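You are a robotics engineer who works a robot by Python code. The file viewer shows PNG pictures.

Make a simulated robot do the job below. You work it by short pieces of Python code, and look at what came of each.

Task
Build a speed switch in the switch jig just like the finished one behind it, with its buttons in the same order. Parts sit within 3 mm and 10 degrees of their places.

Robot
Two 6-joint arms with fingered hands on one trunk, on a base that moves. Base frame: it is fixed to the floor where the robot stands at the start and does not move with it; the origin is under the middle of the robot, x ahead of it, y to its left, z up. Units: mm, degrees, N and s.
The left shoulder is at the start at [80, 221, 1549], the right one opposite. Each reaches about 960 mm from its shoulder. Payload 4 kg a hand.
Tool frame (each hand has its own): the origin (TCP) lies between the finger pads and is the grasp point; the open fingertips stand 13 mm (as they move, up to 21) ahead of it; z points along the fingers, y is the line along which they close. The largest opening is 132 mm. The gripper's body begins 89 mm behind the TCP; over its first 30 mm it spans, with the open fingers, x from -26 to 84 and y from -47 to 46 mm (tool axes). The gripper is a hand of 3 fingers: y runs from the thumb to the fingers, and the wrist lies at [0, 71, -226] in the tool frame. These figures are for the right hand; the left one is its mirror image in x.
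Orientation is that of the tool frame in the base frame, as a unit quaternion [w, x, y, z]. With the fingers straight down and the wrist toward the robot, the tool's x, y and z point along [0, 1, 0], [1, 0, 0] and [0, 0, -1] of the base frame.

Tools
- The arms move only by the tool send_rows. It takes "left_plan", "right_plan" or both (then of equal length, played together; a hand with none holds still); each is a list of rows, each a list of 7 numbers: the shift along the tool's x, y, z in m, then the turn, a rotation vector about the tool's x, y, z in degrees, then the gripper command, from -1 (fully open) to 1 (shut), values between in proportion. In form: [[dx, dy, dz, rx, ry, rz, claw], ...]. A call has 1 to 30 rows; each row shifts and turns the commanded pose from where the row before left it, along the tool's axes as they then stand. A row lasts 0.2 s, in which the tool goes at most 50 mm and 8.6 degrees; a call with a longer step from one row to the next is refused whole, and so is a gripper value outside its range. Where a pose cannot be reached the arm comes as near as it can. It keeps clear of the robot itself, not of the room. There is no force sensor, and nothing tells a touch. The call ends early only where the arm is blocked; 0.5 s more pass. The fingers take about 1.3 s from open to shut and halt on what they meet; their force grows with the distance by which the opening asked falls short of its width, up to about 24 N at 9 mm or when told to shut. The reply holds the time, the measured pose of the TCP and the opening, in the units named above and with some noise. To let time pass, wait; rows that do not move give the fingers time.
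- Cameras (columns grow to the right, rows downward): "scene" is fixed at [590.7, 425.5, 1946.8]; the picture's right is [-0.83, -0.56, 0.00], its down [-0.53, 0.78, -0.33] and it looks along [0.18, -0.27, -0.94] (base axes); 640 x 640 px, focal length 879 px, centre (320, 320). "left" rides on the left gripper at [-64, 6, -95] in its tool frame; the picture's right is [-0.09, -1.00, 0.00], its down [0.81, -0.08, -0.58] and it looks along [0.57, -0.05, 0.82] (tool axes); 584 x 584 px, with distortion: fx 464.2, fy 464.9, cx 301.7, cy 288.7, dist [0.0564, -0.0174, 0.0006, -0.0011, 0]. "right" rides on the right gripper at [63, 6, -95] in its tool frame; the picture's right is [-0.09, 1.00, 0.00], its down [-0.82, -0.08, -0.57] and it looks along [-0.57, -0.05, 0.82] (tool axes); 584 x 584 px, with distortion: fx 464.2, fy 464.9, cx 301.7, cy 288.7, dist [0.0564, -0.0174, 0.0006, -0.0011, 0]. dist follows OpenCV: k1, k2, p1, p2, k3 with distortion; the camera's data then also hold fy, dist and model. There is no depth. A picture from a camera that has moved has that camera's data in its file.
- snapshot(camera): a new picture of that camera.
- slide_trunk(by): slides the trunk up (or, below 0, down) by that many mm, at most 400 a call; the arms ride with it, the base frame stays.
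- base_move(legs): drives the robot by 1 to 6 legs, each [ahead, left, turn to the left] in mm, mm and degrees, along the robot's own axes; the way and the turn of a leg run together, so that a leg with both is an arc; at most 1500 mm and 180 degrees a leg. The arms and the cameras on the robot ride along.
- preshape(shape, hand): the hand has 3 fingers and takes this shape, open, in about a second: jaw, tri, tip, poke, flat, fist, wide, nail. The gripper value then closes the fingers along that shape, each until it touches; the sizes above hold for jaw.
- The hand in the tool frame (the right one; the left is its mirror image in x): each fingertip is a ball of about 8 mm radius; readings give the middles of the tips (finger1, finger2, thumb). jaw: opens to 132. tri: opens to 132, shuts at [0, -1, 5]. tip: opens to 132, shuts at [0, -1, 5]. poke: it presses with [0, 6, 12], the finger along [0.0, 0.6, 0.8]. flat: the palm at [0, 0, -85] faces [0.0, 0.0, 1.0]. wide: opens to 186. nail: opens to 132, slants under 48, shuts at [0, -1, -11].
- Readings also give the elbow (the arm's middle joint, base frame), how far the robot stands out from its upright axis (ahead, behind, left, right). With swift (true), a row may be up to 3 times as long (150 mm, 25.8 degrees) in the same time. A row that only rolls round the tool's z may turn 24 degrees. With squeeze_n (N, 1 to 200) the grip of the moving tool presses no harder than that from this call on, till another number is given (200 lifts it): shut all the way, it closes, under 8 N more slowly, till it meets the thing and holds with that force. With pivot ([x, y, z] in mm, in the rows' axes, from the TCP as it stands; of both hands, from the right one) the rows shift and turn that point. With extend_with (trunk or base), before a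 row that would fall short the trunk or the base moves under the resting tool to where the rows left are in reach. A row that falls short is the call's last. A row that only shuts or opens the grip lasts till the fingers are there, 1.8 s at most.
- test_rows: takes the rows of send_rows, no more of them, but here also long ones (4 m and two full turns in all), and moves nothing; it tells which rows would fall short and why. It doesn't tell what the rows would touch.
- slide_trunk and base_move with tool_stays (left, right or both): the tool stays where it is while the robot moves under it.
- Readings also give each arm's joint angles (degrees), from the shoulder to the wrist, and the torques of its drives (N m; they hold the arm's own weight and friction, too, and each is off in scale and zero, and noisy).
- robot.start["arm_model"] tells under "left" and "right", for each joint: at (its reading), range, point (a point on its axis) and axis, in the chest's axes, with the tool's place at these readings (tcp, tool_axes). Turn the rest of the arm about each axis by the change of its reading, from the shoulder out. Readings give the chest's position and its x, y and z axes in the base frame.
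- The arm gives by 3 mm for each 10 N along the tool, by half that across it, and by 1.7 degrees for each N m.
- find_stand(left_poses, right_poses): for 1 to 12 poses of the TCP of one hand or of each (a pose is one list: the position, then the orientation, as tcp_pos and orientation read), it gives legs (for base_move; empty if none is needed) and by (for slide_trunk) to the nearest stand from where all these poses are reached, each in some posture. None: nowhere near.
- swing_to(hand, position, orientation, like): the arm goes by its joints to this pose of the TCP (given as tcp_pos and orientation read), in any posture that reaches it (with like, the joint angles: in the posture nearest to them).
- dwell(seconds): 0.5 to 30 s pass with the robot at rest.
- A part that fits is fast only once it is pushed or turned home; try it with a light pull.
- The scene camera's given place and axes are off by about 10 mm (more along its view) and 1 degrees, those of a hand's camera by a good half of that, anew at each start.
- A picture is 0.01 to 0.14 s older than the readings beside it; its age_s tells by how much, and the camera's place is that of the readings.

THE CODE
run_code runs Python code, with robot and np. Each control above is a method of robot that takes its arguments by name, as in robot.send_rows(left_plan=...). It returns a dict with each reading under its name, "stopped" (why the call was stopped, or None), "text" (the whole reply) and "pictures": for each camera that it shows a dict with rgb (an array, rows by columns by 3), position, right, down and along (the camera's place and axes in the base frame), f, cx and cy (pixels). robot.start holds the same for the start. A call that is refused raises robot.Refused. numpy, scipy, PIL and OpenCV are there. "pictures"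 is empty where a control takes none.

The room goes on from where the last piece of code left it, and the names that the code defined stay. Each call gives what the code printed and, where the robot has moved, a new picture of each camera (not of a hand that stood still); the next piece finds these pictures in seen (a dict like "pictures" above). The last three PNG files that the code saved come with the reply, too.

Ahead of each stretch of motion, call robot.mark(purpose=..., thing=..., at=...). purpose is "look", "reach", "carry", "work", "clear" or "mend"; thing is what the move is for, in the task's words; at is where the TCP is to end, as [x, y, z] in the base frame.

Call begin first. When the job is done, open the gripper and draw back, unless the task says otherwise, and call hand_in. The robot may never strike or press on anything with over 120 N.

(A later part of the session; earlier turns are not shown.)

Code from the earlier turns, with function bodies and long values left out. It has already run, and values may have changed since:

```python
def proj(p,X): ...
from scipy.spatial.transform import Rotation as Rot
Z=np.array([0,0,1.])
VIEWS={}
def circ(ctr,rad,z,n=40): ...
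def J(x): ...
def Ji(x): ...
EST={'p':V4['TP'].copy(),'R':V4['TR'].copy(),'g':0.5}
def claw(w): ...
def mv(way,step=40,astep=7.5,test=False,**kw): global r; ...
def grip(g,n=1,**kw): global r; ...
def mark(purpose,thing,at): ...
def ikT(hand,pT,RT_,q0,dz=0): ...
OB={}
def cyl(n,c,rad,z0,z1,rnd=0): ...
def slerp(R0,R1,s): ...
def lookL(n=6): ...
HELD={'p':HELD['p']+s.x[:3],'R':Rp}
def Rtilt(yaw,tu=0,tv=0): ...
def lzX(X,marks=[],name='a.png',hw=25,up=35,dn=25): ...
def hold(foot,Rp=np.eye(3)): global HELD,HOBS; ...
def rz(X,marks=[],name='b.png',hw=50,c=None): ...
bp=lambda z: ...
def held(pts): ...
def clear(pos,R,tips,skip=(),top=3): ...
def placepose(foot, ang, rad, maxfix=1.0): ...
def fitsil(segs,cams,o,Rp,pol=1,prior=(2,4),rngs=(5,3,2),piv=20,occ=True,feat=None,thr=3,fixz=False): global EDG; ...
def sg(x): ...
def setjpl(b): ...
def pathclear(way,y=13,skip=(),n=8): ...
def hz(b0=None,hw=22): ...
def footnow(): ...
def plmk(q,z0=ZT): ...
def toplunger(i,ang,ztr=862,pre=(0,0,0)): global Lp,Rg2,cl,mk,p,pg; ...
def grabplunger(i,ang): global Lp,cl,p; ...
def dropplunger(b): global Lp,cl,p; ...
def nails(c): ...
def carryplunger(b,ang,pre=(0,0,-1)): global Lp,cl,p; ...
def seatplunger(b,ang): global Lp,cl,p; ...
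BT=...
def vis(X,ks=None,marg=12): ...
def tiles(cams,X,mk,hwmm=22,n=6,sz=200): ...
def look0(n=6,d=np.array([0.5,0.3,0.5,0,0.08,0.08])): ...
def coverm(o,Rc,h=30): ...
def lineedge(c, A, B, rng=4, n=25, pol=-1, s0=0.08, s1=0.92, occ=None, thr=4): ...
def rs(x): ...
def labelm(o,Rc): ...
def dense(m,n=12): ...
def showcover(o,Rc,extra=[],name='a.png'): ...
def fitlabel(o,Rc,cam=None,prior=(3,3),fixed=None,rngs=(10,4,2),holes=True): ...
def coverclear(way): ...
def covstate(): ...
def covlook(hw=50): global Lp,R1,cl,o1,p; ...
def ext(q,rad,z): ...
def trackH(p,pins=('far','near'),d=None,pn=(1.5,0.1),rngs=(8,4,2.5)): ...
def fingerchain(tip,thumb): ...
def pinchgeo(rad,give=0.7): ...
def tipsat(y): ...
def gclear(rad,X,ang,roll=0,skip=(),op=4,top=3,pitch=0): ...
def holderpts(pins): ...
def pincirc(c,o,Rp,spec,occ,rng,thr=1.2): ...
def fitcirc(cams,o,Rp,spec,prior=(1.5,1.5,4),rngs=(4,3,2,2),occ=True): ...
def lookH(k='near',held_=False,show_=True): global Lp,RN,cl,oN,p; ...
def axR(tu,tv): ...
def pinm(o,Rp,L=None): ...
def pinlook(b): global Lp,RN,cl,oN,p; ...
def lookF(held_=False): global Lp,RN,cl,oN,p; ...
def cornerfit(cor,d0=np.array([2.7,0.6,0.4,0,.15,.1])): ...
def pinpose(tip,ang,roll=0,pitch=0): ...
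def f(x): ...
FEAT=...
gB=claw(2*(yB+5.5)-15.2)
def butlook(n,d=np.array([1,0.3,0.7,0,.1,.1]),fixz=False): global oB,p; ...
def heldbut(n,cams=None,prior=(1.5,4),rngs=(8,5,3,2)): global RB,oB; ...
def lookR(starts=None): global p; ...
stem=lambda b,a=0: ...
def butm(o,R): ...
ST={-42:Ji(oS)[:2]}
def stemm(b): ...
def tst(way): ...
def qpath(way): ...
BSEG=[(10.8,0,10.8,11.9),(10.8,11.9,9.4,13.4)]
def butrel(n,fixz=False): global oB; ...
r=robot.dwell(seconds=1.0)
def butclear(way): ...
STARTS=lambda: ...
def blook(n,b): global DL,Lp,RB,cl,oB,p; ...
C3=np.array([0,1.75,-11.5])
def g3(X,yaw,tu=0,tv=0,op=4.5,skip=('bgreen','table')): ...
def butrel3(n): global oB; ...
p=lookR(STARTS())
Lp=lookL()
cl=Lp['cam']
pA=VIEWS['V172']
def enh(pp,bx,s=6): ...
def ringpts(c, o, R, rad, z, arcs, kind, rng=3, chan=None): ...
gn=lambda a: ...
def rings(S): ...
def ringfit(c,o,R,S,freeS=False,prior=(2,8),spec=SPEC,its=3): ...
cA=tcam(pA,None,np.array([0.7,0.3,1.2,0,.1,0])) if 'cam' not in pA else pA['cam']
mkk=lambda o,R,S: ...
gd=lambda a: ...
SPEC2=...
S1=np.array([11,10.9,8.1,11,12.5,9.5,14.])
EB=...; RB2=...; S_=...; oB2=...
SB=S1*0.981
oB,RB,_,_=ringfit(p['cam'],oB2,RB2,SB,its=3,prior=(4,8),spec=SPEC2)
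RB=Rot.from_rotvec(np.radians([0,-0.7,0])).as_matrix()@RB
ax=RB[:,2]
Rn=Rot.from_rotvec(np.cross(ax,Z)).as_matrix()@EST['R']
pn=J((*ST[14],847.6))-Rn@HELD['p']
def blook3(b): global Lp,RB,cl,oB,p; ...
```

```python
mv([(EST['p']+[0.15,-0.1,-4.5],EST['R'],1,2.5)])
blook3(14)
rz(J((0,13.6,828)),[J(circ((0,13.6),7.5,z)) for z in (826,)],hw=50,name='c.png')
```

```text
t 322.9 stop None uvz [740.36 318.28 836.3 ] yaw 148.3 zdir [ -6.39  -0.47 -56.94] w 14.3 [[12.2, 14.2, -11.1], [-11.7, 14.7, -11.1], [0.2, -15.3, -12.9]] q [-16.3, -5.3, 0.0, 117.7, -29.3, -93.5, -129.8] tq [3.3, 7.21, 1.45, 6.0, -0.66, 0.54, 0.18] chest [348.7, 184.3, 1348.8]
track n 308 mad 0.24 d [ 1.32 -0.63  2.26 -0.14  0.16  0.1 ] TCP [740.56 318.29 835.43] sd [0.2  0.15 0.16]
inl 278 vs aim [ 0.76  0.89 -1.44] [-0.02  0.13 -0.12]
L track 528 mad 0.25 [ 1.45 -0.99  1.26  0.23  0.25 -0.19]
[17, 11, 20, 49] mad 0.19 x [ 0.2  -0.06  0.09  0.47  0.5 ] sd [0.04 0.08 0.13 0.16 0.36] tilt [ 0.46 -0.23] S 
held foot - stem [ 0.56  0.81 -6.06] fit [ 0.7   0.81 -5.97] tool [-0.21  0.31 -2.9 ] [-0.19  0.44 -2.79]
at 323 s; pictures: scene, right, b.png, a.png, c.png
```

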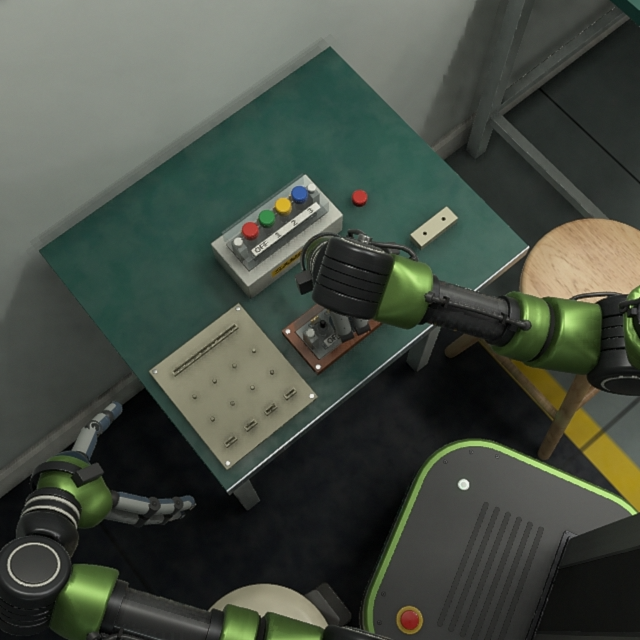

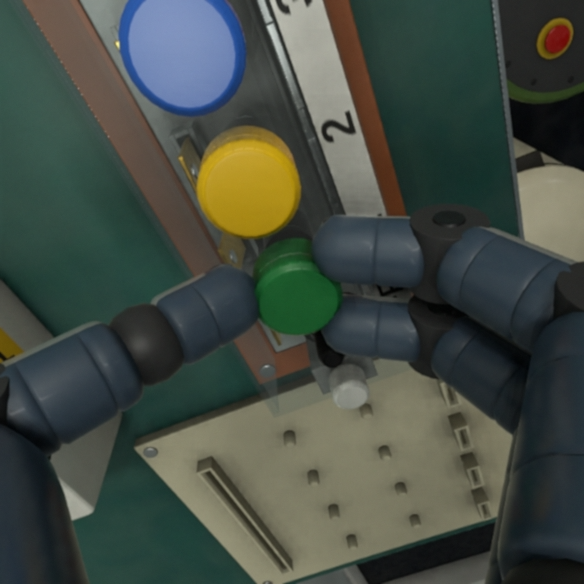

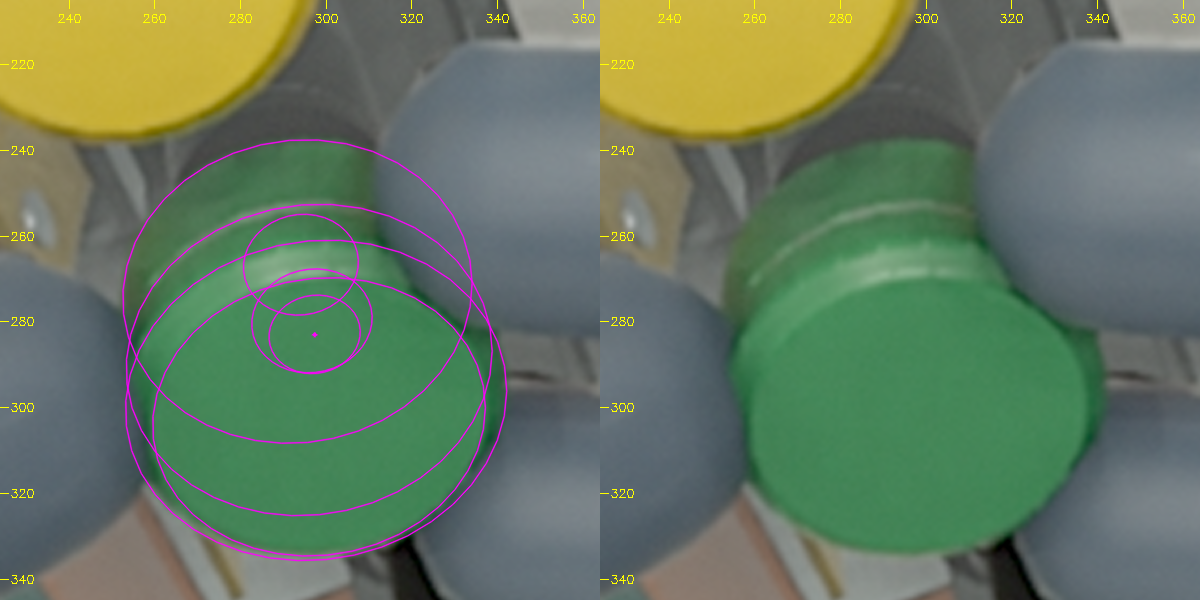

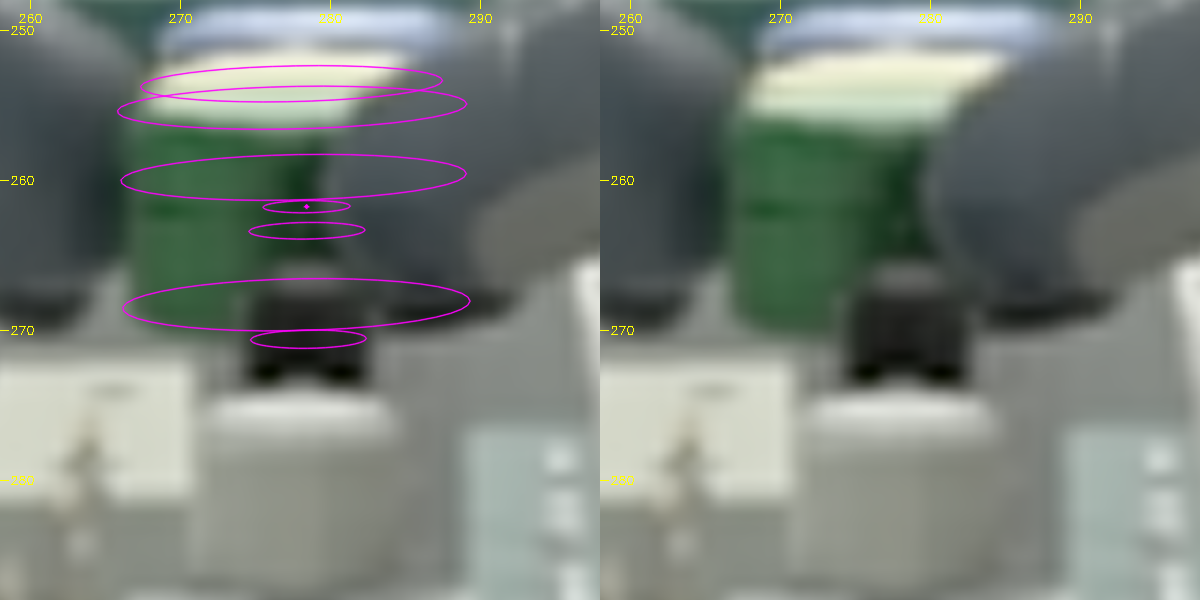

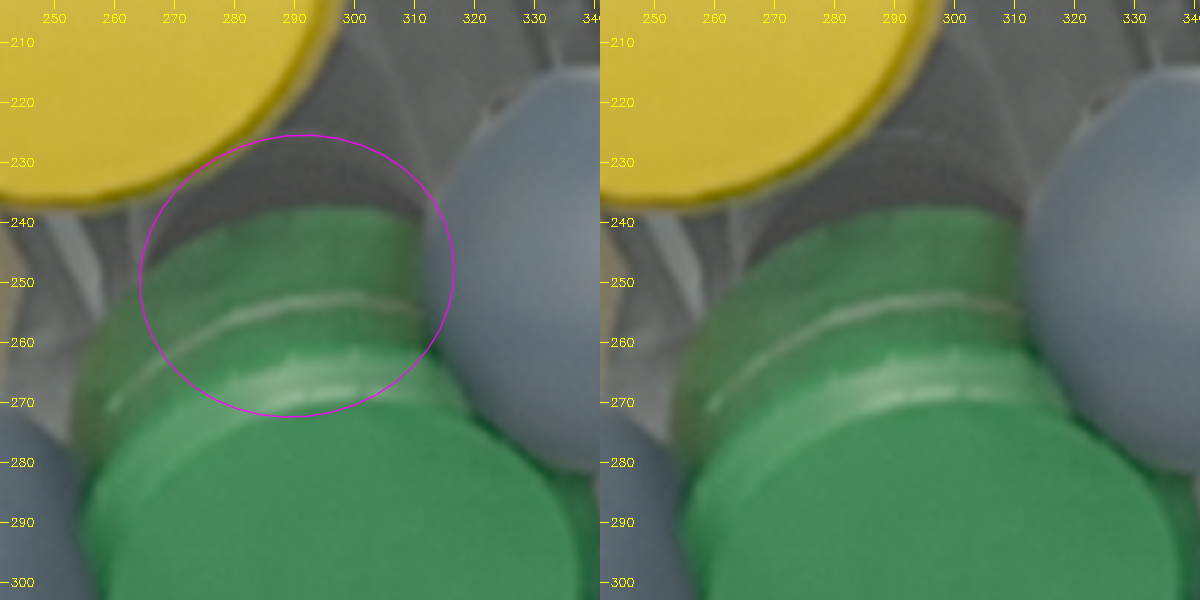

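```python
for k in list(VIEWS.keys())[-4:]:
    v=VIEWS[k]; c=v.get('cam'); 
    if c is None: print(k,'nocam'); continue
    u=proj(c,J(circ((0,13.6),7.5,826))); print(k,u[np.argmin(u[:,1])], proj(c,J((0,13.6,826))))
```

```text
V174 [289.21 210.96] [290.74 233.3 ]
V175 [291.31 218.61] [288.93 241.55]
V176 [289.36 220.29] [286.98 243.66]
V177 [293.11 225.47] [290.58 249.66]
at 323 s; pictures: none, as the robot has not moved
```

```python
mark('clear','green button',EST['p']+[0,0,25])
grip(claw(24))
p=lookR(STARTS()); Lp=lookL(); cl=Lp['cam']
oB,RB,_,_=ringfit(p['cam'],J((0,13.6,836.3)),np.eye(3),SB,its=4,prior=(1,4),spec=SPEC2); print(Ji(oB))
mk=mkk(J((0,13.6,836)),np.eye(3),SB); rz(oB,mk,hw=90); lzX(oB,mk,name='a.png',hw=22,up=22,dn=22)
```

```text
t 324.1 stop None uvz [740.19 318.13 836.3 ] yaw 148.3 zdir [ -6.39  -0.47 -56.94] w 23.5 [[11.8, 19.9, -10.9], [-12.8, 19.8, -10.1], [-0.1, -20.4, -12.2]] q [-16.3, -5.3, 0.0, 117.8, -29.3, -93.4, -129.8] tq [3.94, 7.32, 1.85, 5.78, -0.6, 0.59, 0.21] chest [348.7, 184.3, 1348.8]
track n 317 mad 0.26 d [ 1.29 -0.63  1.77 -0.17  0.2   0.05] TCP [740.43 318.12 834.91] sd [0.2  0.17 0.18]
inl 280 vs aim [-0.13 -0.18 -0.52] [-0.02  0.04 -0.04]
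L track 531 mad 0.23 [ 1.43 -1.    1.3   0.23  0.25 -0.19]
[17, 11, 19, 47] mad 0.29 x [0.54 0.52 0.38 1.22 0.08] sd [0.04 0.09 0.16 0.18 0.39] tilt [ 0.08 -1.22] S 
[  0.53  14.26 836.68]
at 324 s; pictures: scene, right, b.png, a.png
```

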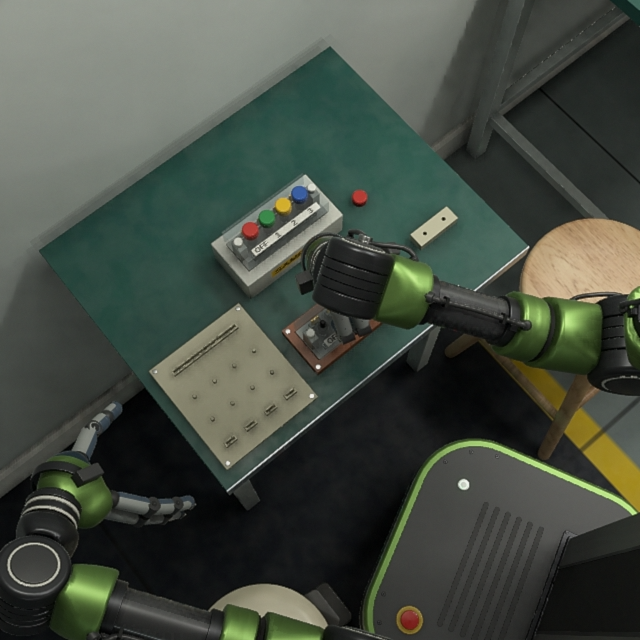

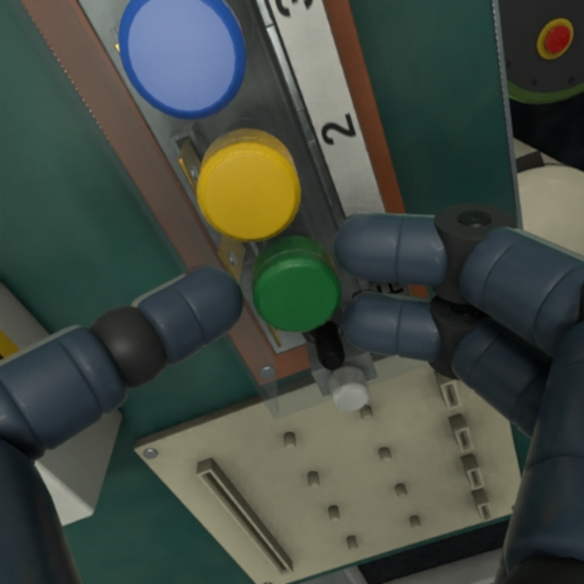

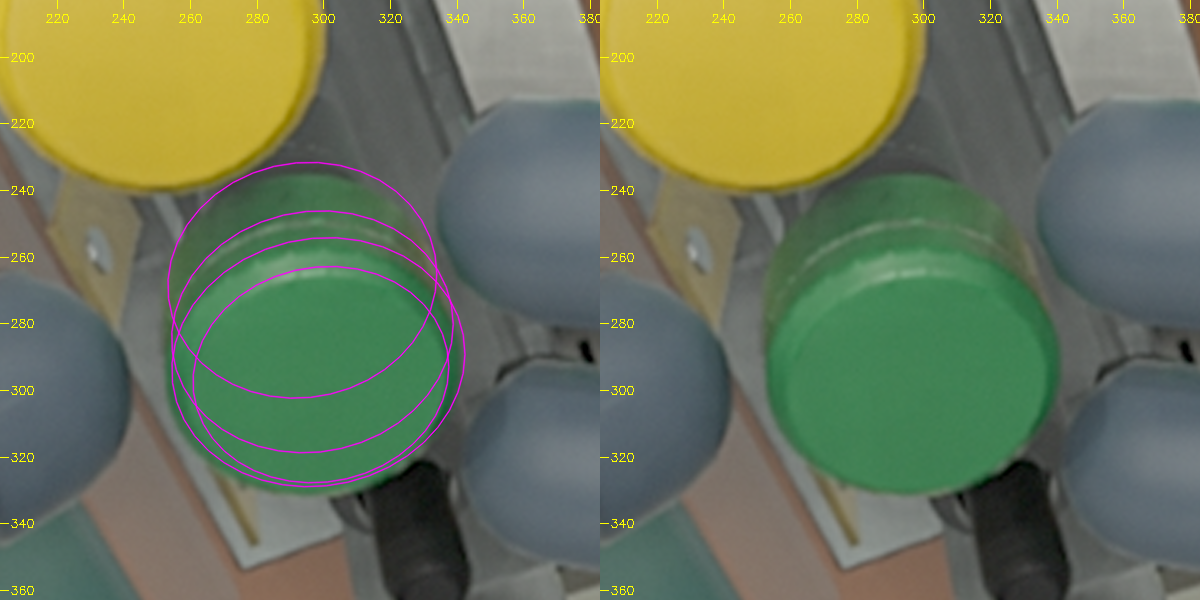

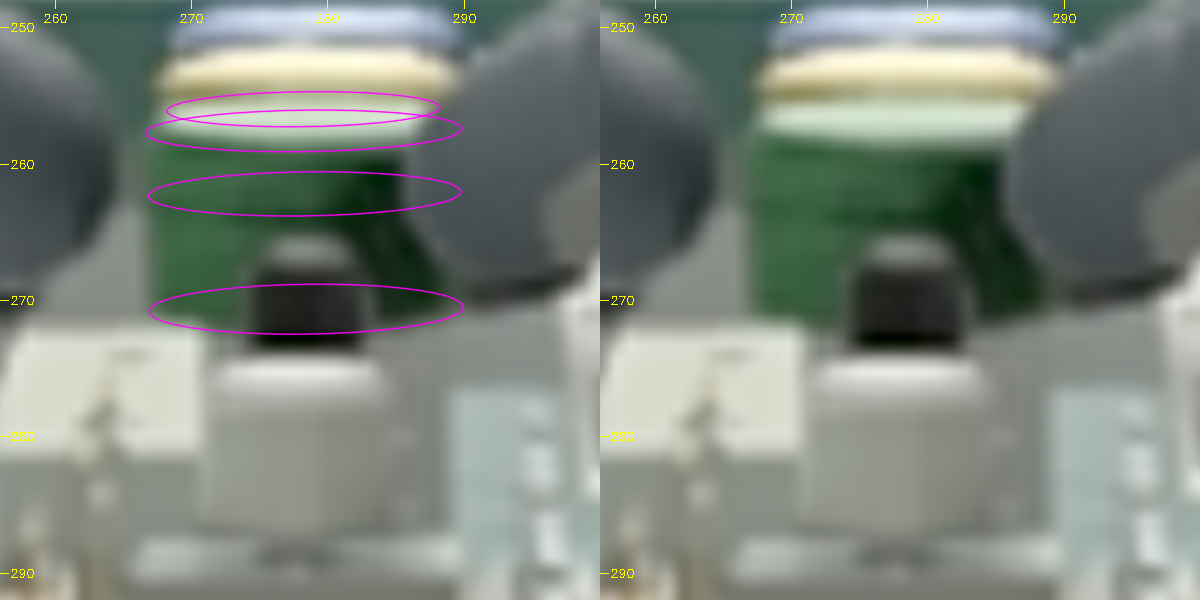

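```python
cyl('jb14',J((0.2,13.9,0))[:2],11,836,849.5)
Xr=np.r_[BT['red'][:2],791.0]
for yaw in (160,165,170,175,180,185):
    R=Rtilt(yaw,3,0); pos=J((0,41.7,836.5+10))-R@C3
    print('3f',yaw,[clear(pos,R,tipsat(y),('jpls42',),top=3) for y in (14.5,19.5)],np.round(ikT('right',pos,R,r['right_joint angles'])[0]),'pick',g3(Xr,yaw,0,0,op=7,skip=('bred','table'))[0][:1])
for ang in (160,165,170,175):
    print('anti',ang,gclear(11,J((0,41.7,847)),ang,-35,('jpls42',),op=4)[0],gclear(11,BT['red']-[0,0,2.7],ang,-35,('bred','table'),op=5.5)[0][:1])
```

```text
3f 160 [[(-1.9, 'jpin63'), (5.4, 'cover'), (7.5, 'jb14')], [(-0.4, 'jpin63'), (5.0, 'cover'), (9.5, 'pillarL')]] [ -21.   -3.    0.  114.  -35.  -95. -121.] pick [(17.3, 'plinth')]
3f 165 [[(-1.8, 'jpin63'), (5.4, 'cover'), (6.0, 'jb14')], [(1.5, 'jpin63'), (5.0, 'cover'), (9.6, 'pillarL')]] [ -21.   -3.    0.  115.  -33.  -92. -125.] pick [(21.3, 'plinth')]
3f 170 [[(-1.2, 'jpin63'), (4.5, 'jb14'), (5.4, 'cover')], [(3.2, 'jpin63'), (5.0, 'cover'), (8.5, 'jb14')]] [ -20.   -4.    0.  116.  -31.  -90. -129.] pick [(25.2, 'plinth')]
3f 175 [[(0.3, 'jpin63'), (3.0, 'jb14'), (5.4, 'cover')], [(5.0, 'cover'), (5.0, 'jpin63'), (6.7, 'jb14')]] [ -20.   -5.    0.  117.  -28.  -87. -134.] pick [(28.5, 'plinth')]
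3f 180 [[(1.4, 'jb14'), (1.8, 'jpin63'), (5.4, 'cover')], [(5.0, 'cover'), (5.0, 'jb14'), (6.8, 'jpin63')]] [ -19.   -6.    0.  117.  -26.  -85. -138.] pick [(30.9, 'plinth')]
3f 185 [[(-0.1, 'jb14'), (3.4, 'jpin63'), (5.4, 'cover')], [(3.1, 'jb14'), (5.0, 'cover'), (8.4, 'jpin63')]] [ -18.   -6.    0.  118.  -23.  -82. -143.] pick [(30.1, 'sample')]
anti 160 [(5.2, 'cover'), (6.9, 'jb14'), (7.1, 'jpin63')] [(11.2, 'plinth')]
anti 165 [(5.2, 'cover'), (8.3, 'jpin63'), (8.9, 'jb14')] [(13.9, 'plinth')]
anti 170 [(5.2, 'cover'), (8.1, 'jpin63'), (10.7, 'jb14')] [(17.0, 'plinth')]
anti 175 [(5.2, 'cover'), (7.9, 'jpin63'), (12.1, 'jplb42')] [(19.9, 'plinth')]
at 324 s; pictures: none, as the robot has not moved
```

```python
c_,posG,RG=gclear(11,BT['red']-[0,0,2.7],167,-35,('bred','table'),op=5.5); print(c_,posG)
p0,R0=EST['p'].copy(),EST['R'].copy(); g0=EST['g']
w0=[(p0+[0,0,26],R0,g0,13)]
way=[(np.array([785,250,888.]),slerp(R0,RG,0.4),g0),(np.array([850,178,868.]),slerp(R0,RG,0.9),gB),(posG+[0,0,48],RG,gB,30),(posG+[0,0,18],RG,gB,15)]
print(pathclear(w0+way,y=22,n=12)); print(tst(w0+way)); print(qpath(w0+way))
```

```text
[(15.1, 'plinth'), (28.7, 'holder'), (30.1, 'sample')] [873.36 181.54 786.15]
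[(3.5, 'cover'), (14.8, 'jb14'), (20.1, 'sample'), (23.5, 'plinth'), (9.2, 'bred')]
(12, 'every row is in reach')
[(-16, -3, 119), (4, -7, 128), (28, -7, 120), (29, -5, 112), (29, -6, 108)]
at 324 s; pictures: scene
```

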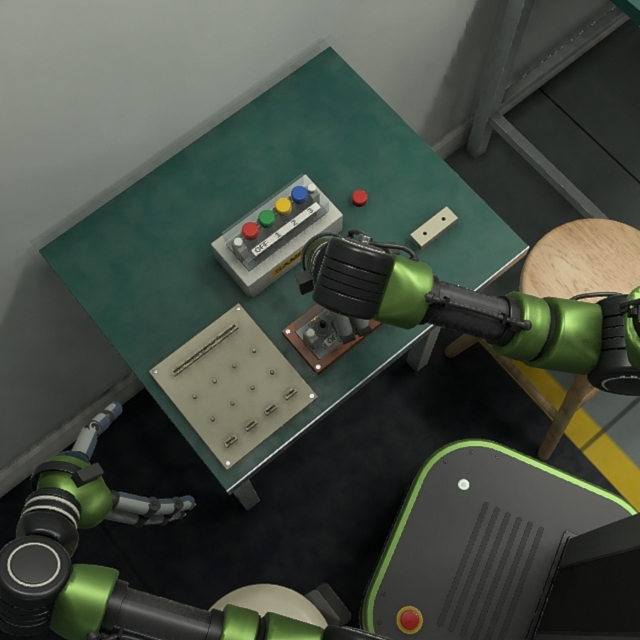

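```python
mv(w0)
mark('reach','red button',posG)
mv(way)
p=look0(d=np.array([0.7,0.3,1.2,0,.1,0])); d=butrel('red')
rz(oB+[0,0,7],butm(oB,np.eye(3)),hw=100)
```

```text
t 325.0 stop None uvz [740.88 319.69 860.7 ] yaw 148.3 zdir [ -6.14  -0.39 -56.97] w 23.5 [[11.8, 19.9, -10.9], [-12.8, 19.8, -10.1], [-0.1, -20.4, -12.2]] q [-16.4, -3.9, 0.0, 120.7, -29.6, -97.2, -131.9] tq [3.87, 7.27, 1.35, 5.43, -0.64, 0.32, 0.1] chest [348.8, 184.4, 1348.8]
t 327.5 stop None uvz [873.39 180.44 801.7 ] yaw 135.4 zdir [  6.75  32.37 -46.8 ] w 29.4 [[11.3, 22.5, -11.7], [-11.7, 23.2, -10.7], [-0.8, -24.5, -11.8]] q [30.8, -6.8, 0.0, 108.0, 12.3, -61.6, -143.0] tq [3.01, 7.15, 1.28, 5.84, -0.14, 0.86, 0.31] chest [347.7, 183.9, 1349.1]
V179 (readings) vs aim [ 1.09 -0.53 -1.24] [0.24 0.08 0.33]
sil n [69] mad 0.02 x [ 0.73  0.11 -0.54  0.   -0.  ] sd [0.1  0.18 0.15 0.01 0.01]
foot - pinch [ -0.44   0.69 -28.57]
at 327 s; pictures: scene, right, b.png
```

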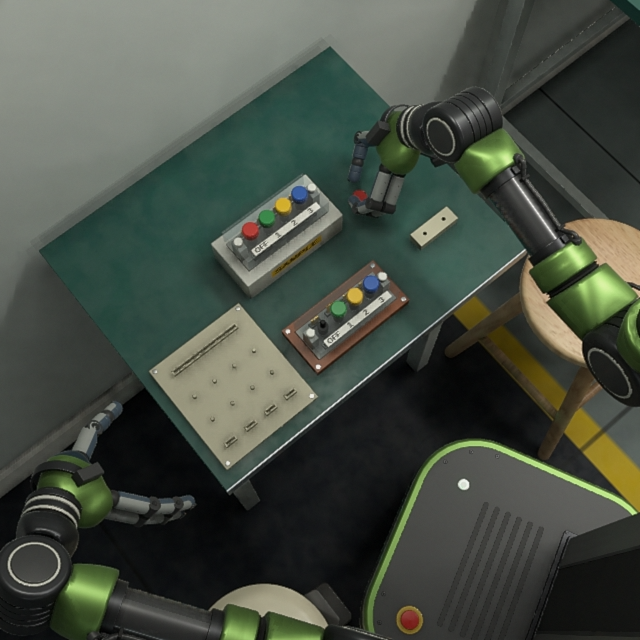

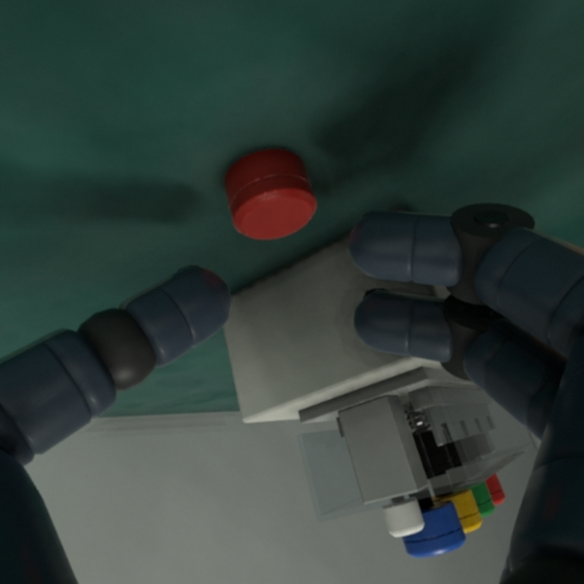

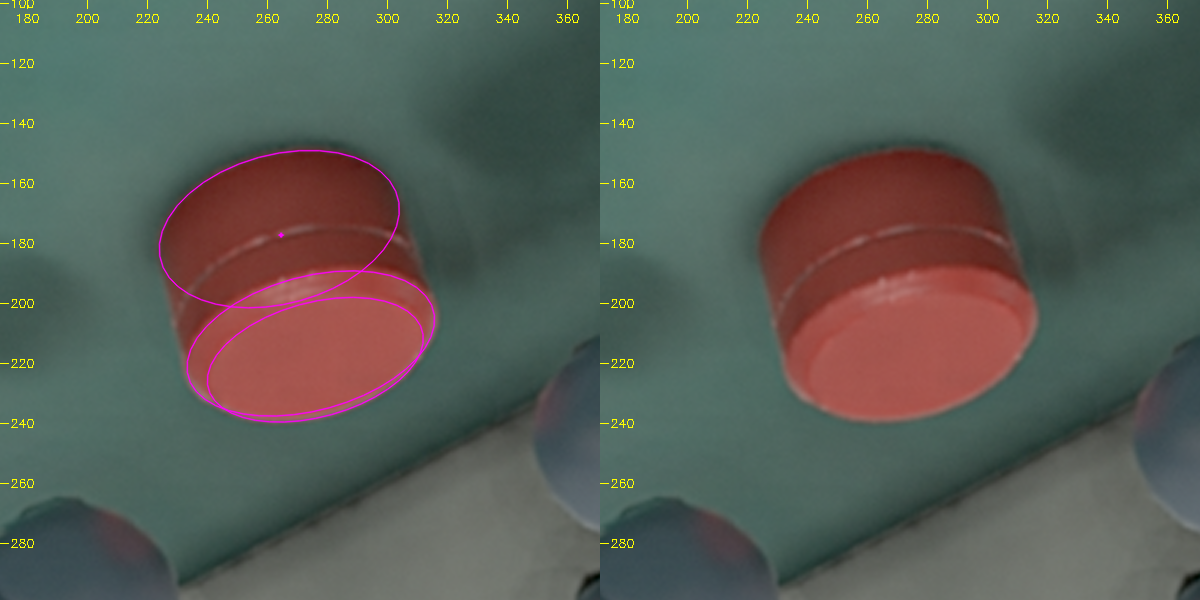

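```python
mv([(EST['p']+[-0.4,0.7,-15],EST['R'],gB,8)])
p=look0(d=np.array([0.7,0.3,1.2,0,.1,0])); d=butrel('red')
rz(oB+[0,0,7],butm(oB,np.eye(3)),hw=100)
```

```text
t 328.3 stop None uvz [871.41 181.83 788.3 ] yaw 135.4 zdir [  6.75  32.37 -46.8 ] w 29.4 [[11.3, 22.5, -11.7], [-11.7, 23.2, -10.7], [-0.8, -24.5, -11.8]] q [30.5, -7.3, 0.0, 106.2, 12.3, -59.2, -143.1] tq [3.36, 7.37, 1.11, 6.6, -0.19, 0.82, 0.38] chest [347.7, 183.9, 1349.1]
V180 (readings) vs aim [-0.56  1.21  0.8 ] [ 0.08 -0.1  -0.02]
sil n [79] mad 0.24 x [ 0.81  0.11 -0.69  0.   -0.  ] sd [0.1  0.17 0.12 0.01 0.01]
foot - pinch [  1.35  -1.11 -14.49]
at 328 s; pictures: scene, right, b.png
```

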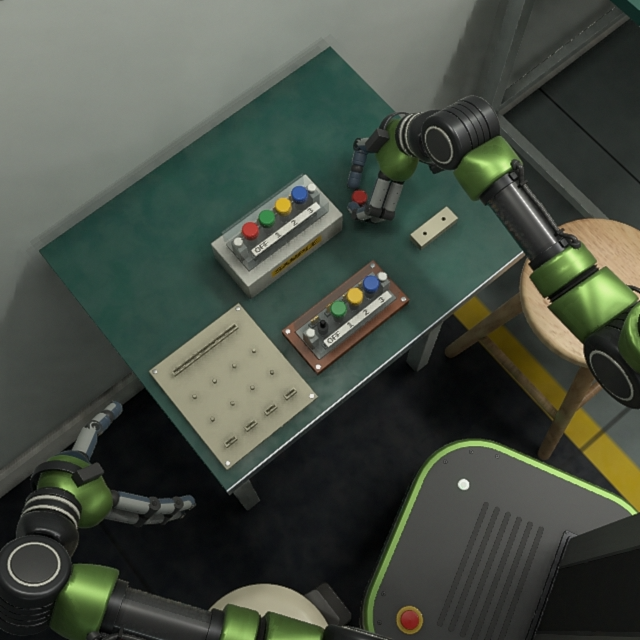

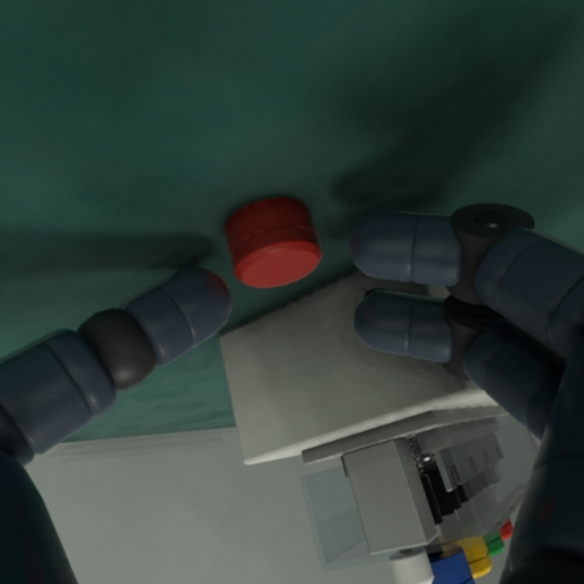

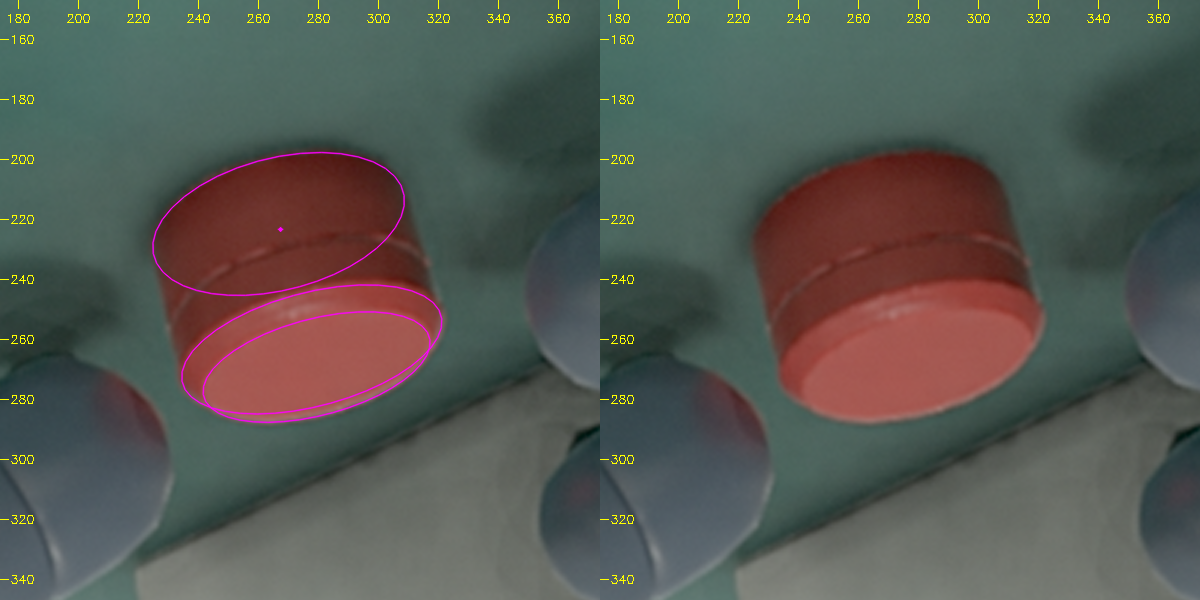

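```python
mv([(EST['p']+[1.2,-0.9,-4.6],EST['R'],gB,8)])
p=look0(d=np.array([0.7,0.3,1.2,0,.1,0])); d=butrel('red')
rz(oB+[0,0,7],butm(oB,np.eye(3)),hw=100)
```

```text
t 328.7 stop None uvz [873.02 181.68 785.3 ] yaw 135.3 zdir [  6.91  32.34 -46.79] w 29.4 [[11.3, 22.5, -11.7], [-11.7, 23.2, -10.7], [0.2, -22.7, -11.8]] q [30.6, -7.1, 0.0, 105.4, 12.4, -58.5, -143.3] tq [2.78, 5.88, 1.16, 4.77, -0.27, 0.57, 0.13] chest [347.4, 184.0, 1349.2]
V181 (readings) vs aim [-0.3  -1.18  1.23] [ 0.01 -0.01 -0.05]
sil n [80] mad 0.25 x [ 0.41 -1.63 -1.28  0.   -0.  ] sd [0.1  0.18 0.11 0.01 0.01]
foot - pinch [  0.87  -0.65 -11.72]
at 329 s; pictures: scene, right, b.png
```

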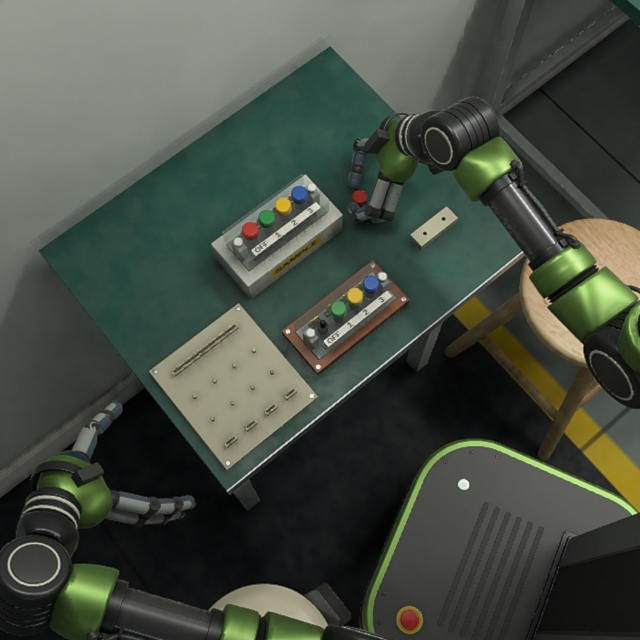

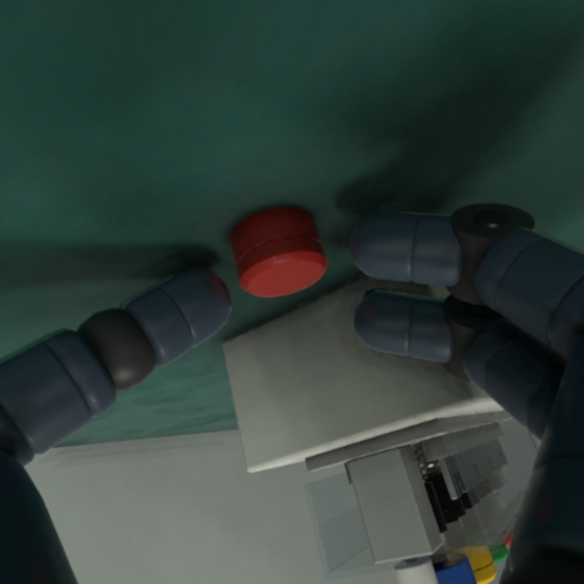

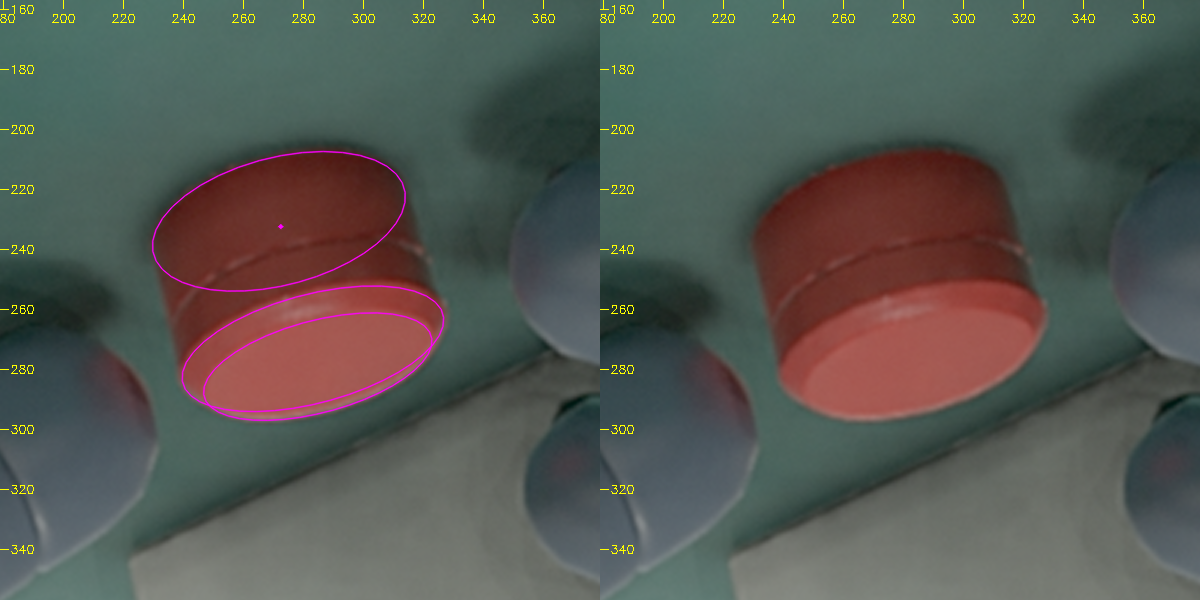

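```python
grip(1,squeeze_n=6)
p=look0(d=np.array([0.7,0.3,1.2,0,.1,0]))
oB,RB=fitsil(BSEG,[p['cam']],oB,np.eye(3),pol=-1,prior=(2,4),rngs=(8,5,3,2),feat=FEAT['red'],thr=2,piv=10)
hold(oB,RB); print(oB,np.degrees(RB[:2,2]),HELD['p'], oB-(EST['p']+EST['R']@pinchgeo(11)[1]))
rz(oB+[0,0,7],butm(oB,RB),hw=80)
```

```text
t 329.9 stop None uvz [873.36 183.03 783.8 ] yaw 135.3 zdir [  6.82  32.29 -46.84] w 13.1 [[12.0, 17.7, -10.6], [-12.0, 6.9, -11.2], [-0.5, -18.1, -11.6]] q [30.5, -7.1, 0.0, 105.3, 12.4, -58.4, -143.3] tq [3.09, 5.41, 1.87, 5.6, -0.35, 0.52, 0.11] chest [347.5, 184.2, 1349.1]
V182 (readings) vs aim [-0.4   2.17 -0.17] [-0.13  0.08  0.14]
sil n [58] mad 0.06 x [-1.79  1.87  1.95 -0.34 -1.37] sd [0.15 0.26 0.16 0.54 0.5 ]
[869.74 171.19 781.67] [-1.37  0.34] [12.06 -2.48 -4.29] [-0.32 -1.01 -9.62]
at 330 s; pictures: scene, right, b.png
```

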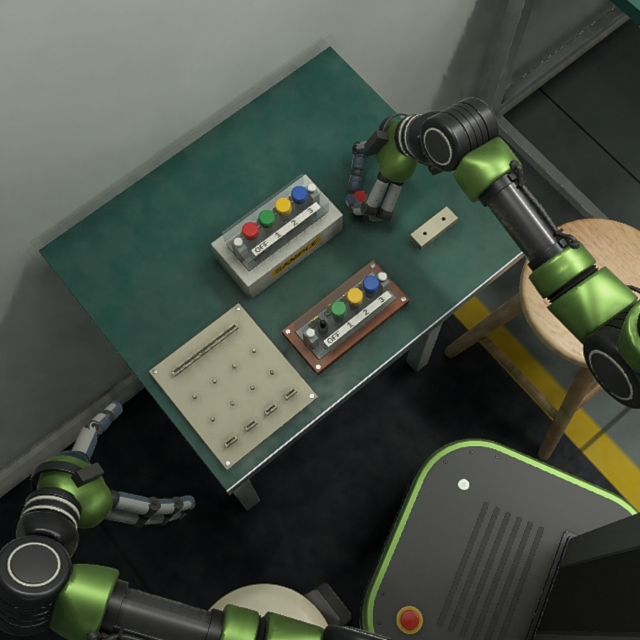

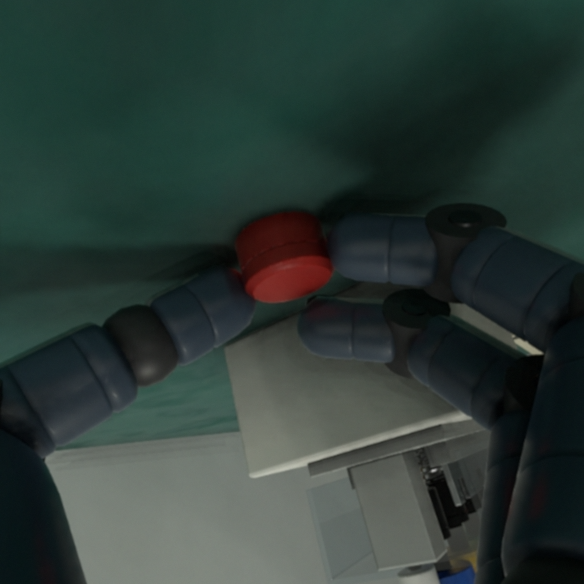

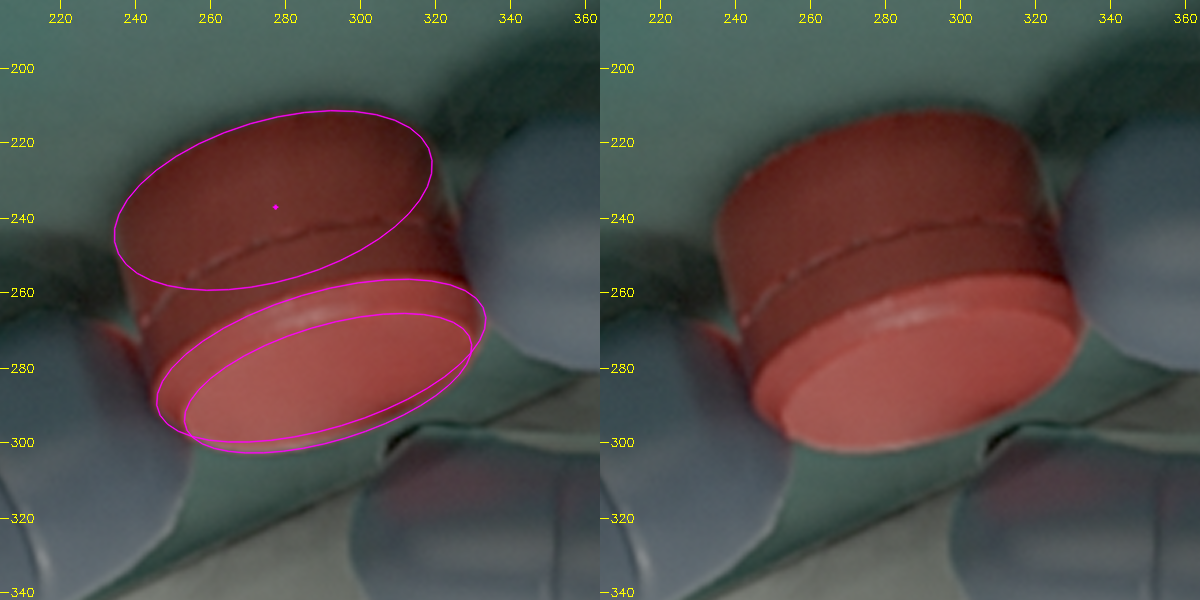

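```python
del OB['bred']
mark('carry','red button',J((0,41.7,836))-EST['R']@HELD['p'])
mv([(EST['p']+[0,0,16],EST['R'],1,8),(EST['p']+[0,0,46],EST['R'],1,15)])
p=look0(d=np.array([0.7,0.3,1.2,0,.1,0])); heldbut('red')
rz(oB+[0,0,7],butm(oB,RB),hw=80)
posP,RP=placepose(J((0,41.8,853)),167,11); R0=EST['R'].copy()
way=[(np.array([850,185,875.]),slerp(R0,RP,0.2),1),(np.array([795,248,893.]),slerp(R0,RP,0.6),1),(posP+[5,-15,30],RP,1),(posP+[0,0,12],RP,1,25),(posP,RP,1,12)]
print(pathclear(way,y=18,n=12)); print(butclear(way)); print(tst(way+[(posP-[0,0,18],RP,1)])); print(qpath(way))
```

```text
t 331.3 stop None uvz [872.73 180.55 832.1 ] yaw 135.2 zdir [  6.86  32.3  -46.83] w 12.9 [[11.2, 16.7, -11.9], [-11.6, 6.8, -11.6], [-0.1, -17.8, -13.1]] q [30.7, -6.4, 0.0, 112.5, 11.7, -66.2, -141.7] tq [2.98, 7.72, 1.08, 6.26, -0.02, 0.84, 0.31] chest [347.7, 184.0, 1349.1]
V183 (readings) vs aim [ 0.14 -2.6   0.24] [ 0.01  0.09 -0.13]
sil n [56] mad 0.01 x [ 0.24  1.15 -0.62  0.84 -0.06] sd [0.15 0.25 0.16 0.57 0.52]
foot [ 129.01 -135.25  827.29] tilt [-1.33 -0.51] tool [11.39 -2.22 -3.03]
[(24.8, 'plinth'), (25.0, 'sample'), (26.4, 'sample'), (23.2, 'jb14'), (14.7, 'jb14')]
[(39.8, 'plinth'), (34.1, 'sample'), (33.5, 'jb14'), (16.6, 'jb14'), (6.9, 'jb14')]
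(11, 'every row is in reach')
[(29, -7, 121), (16, -14, 130), (-6, -15, 130), (-9, -16, 127), (-9, -16, 126)]
at 331 s; pictures: scene, right, b.png
```

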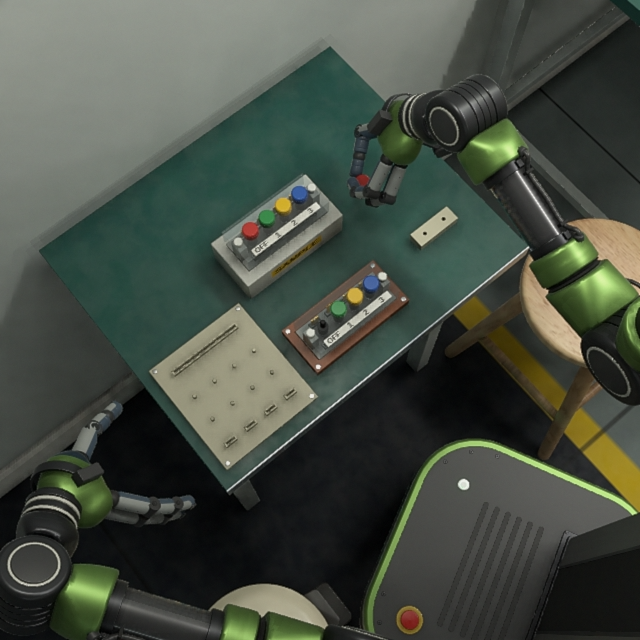

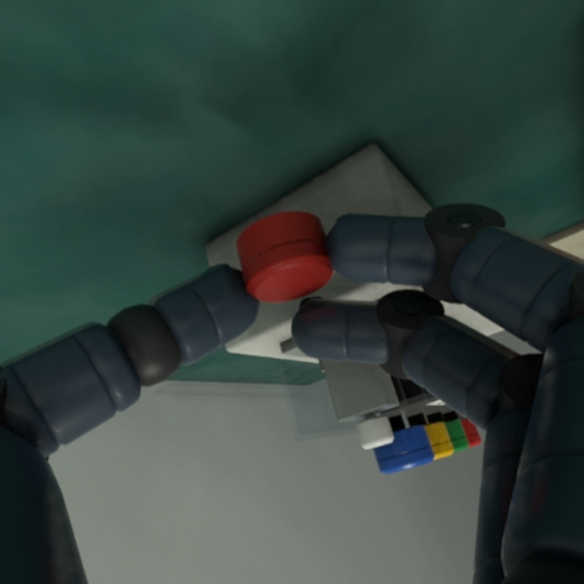

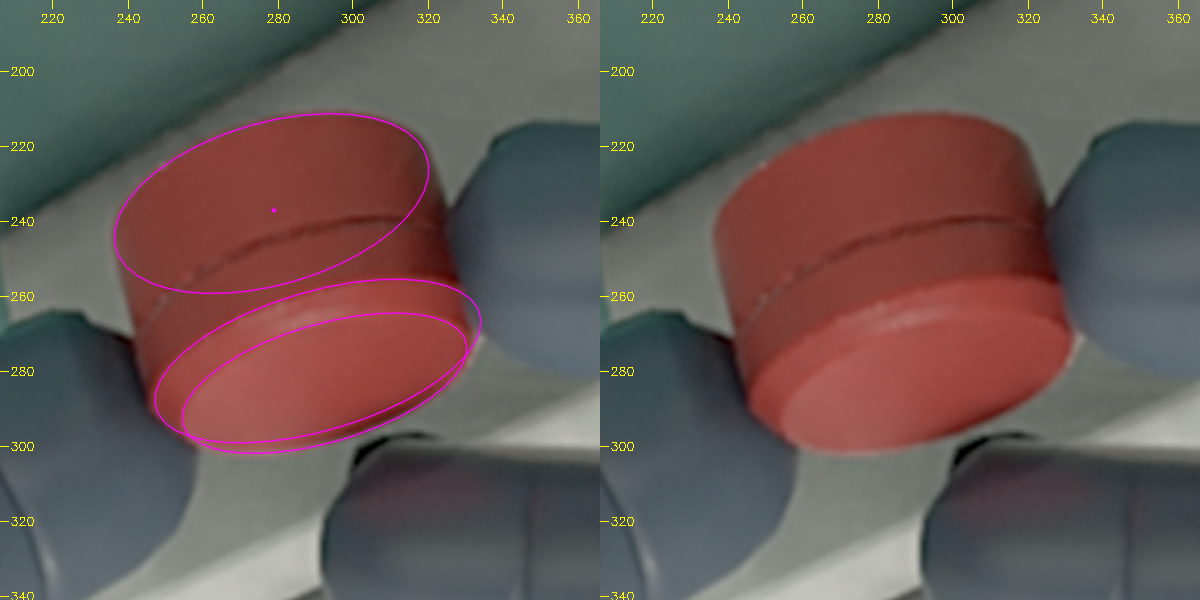

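```python
mv(way)
p=lookR(STARTS()); Lp=lookL(); cl=Lp['cam']; heldbut('red',[p['cam'],cl])
ST[42]=np.array([0.0,41.8]); mk=butm(oB,RB)+stemm(42); rz(oB,mk,hw=80); lzX(oB,mk,name='a.png',hw=25,up=22,dn=28)
```

```text
t 333.9 stop None uvz [744.28 354.88 854.6 ] yaw 134.9 zdir [  6.    32.18 -47.03] w 12.9 [[11.2, 16.7, -11.9], [-11.6, 6.8, -11.6], [-0.1, -17.8, -13.1]] q [-9.3, -17.7, 0.0, 126.8, -16.1, -72.2, -100.5] tq [3.26, 3.78, 0.88, 5.94, -0.4, 0.89, 0.22] chest [347.2, 184.2, 1349.1]
track n 242 mad 0.32 d [ 1.22  1.43  2.14 -0.12  0.21  0.2 ] TCP [744.59 355.45 855.9 ] sd [0.16 0.13 0.24]
inl 185 vs aim [ 0.61 -1.07 -1.04] [ 0.11 -0.01 -0.02]
L track 530 mad 0.26 [ 1.68 -0.89  1.26  0.22  0.29 -0.19]
sil n [55, 26] mad 0.28 x [-0.67 -0.8   0.62 -2.49 -0.17] sd [0.12 0.18 0.12 0.59 0.51]
foot [ -0.05  39.5  852.57] tilt [-0.18  2.38] tool [12.23 -2.12 -4.3 ]
at 334 s; pictures: scene, right, b.png, a.png
```

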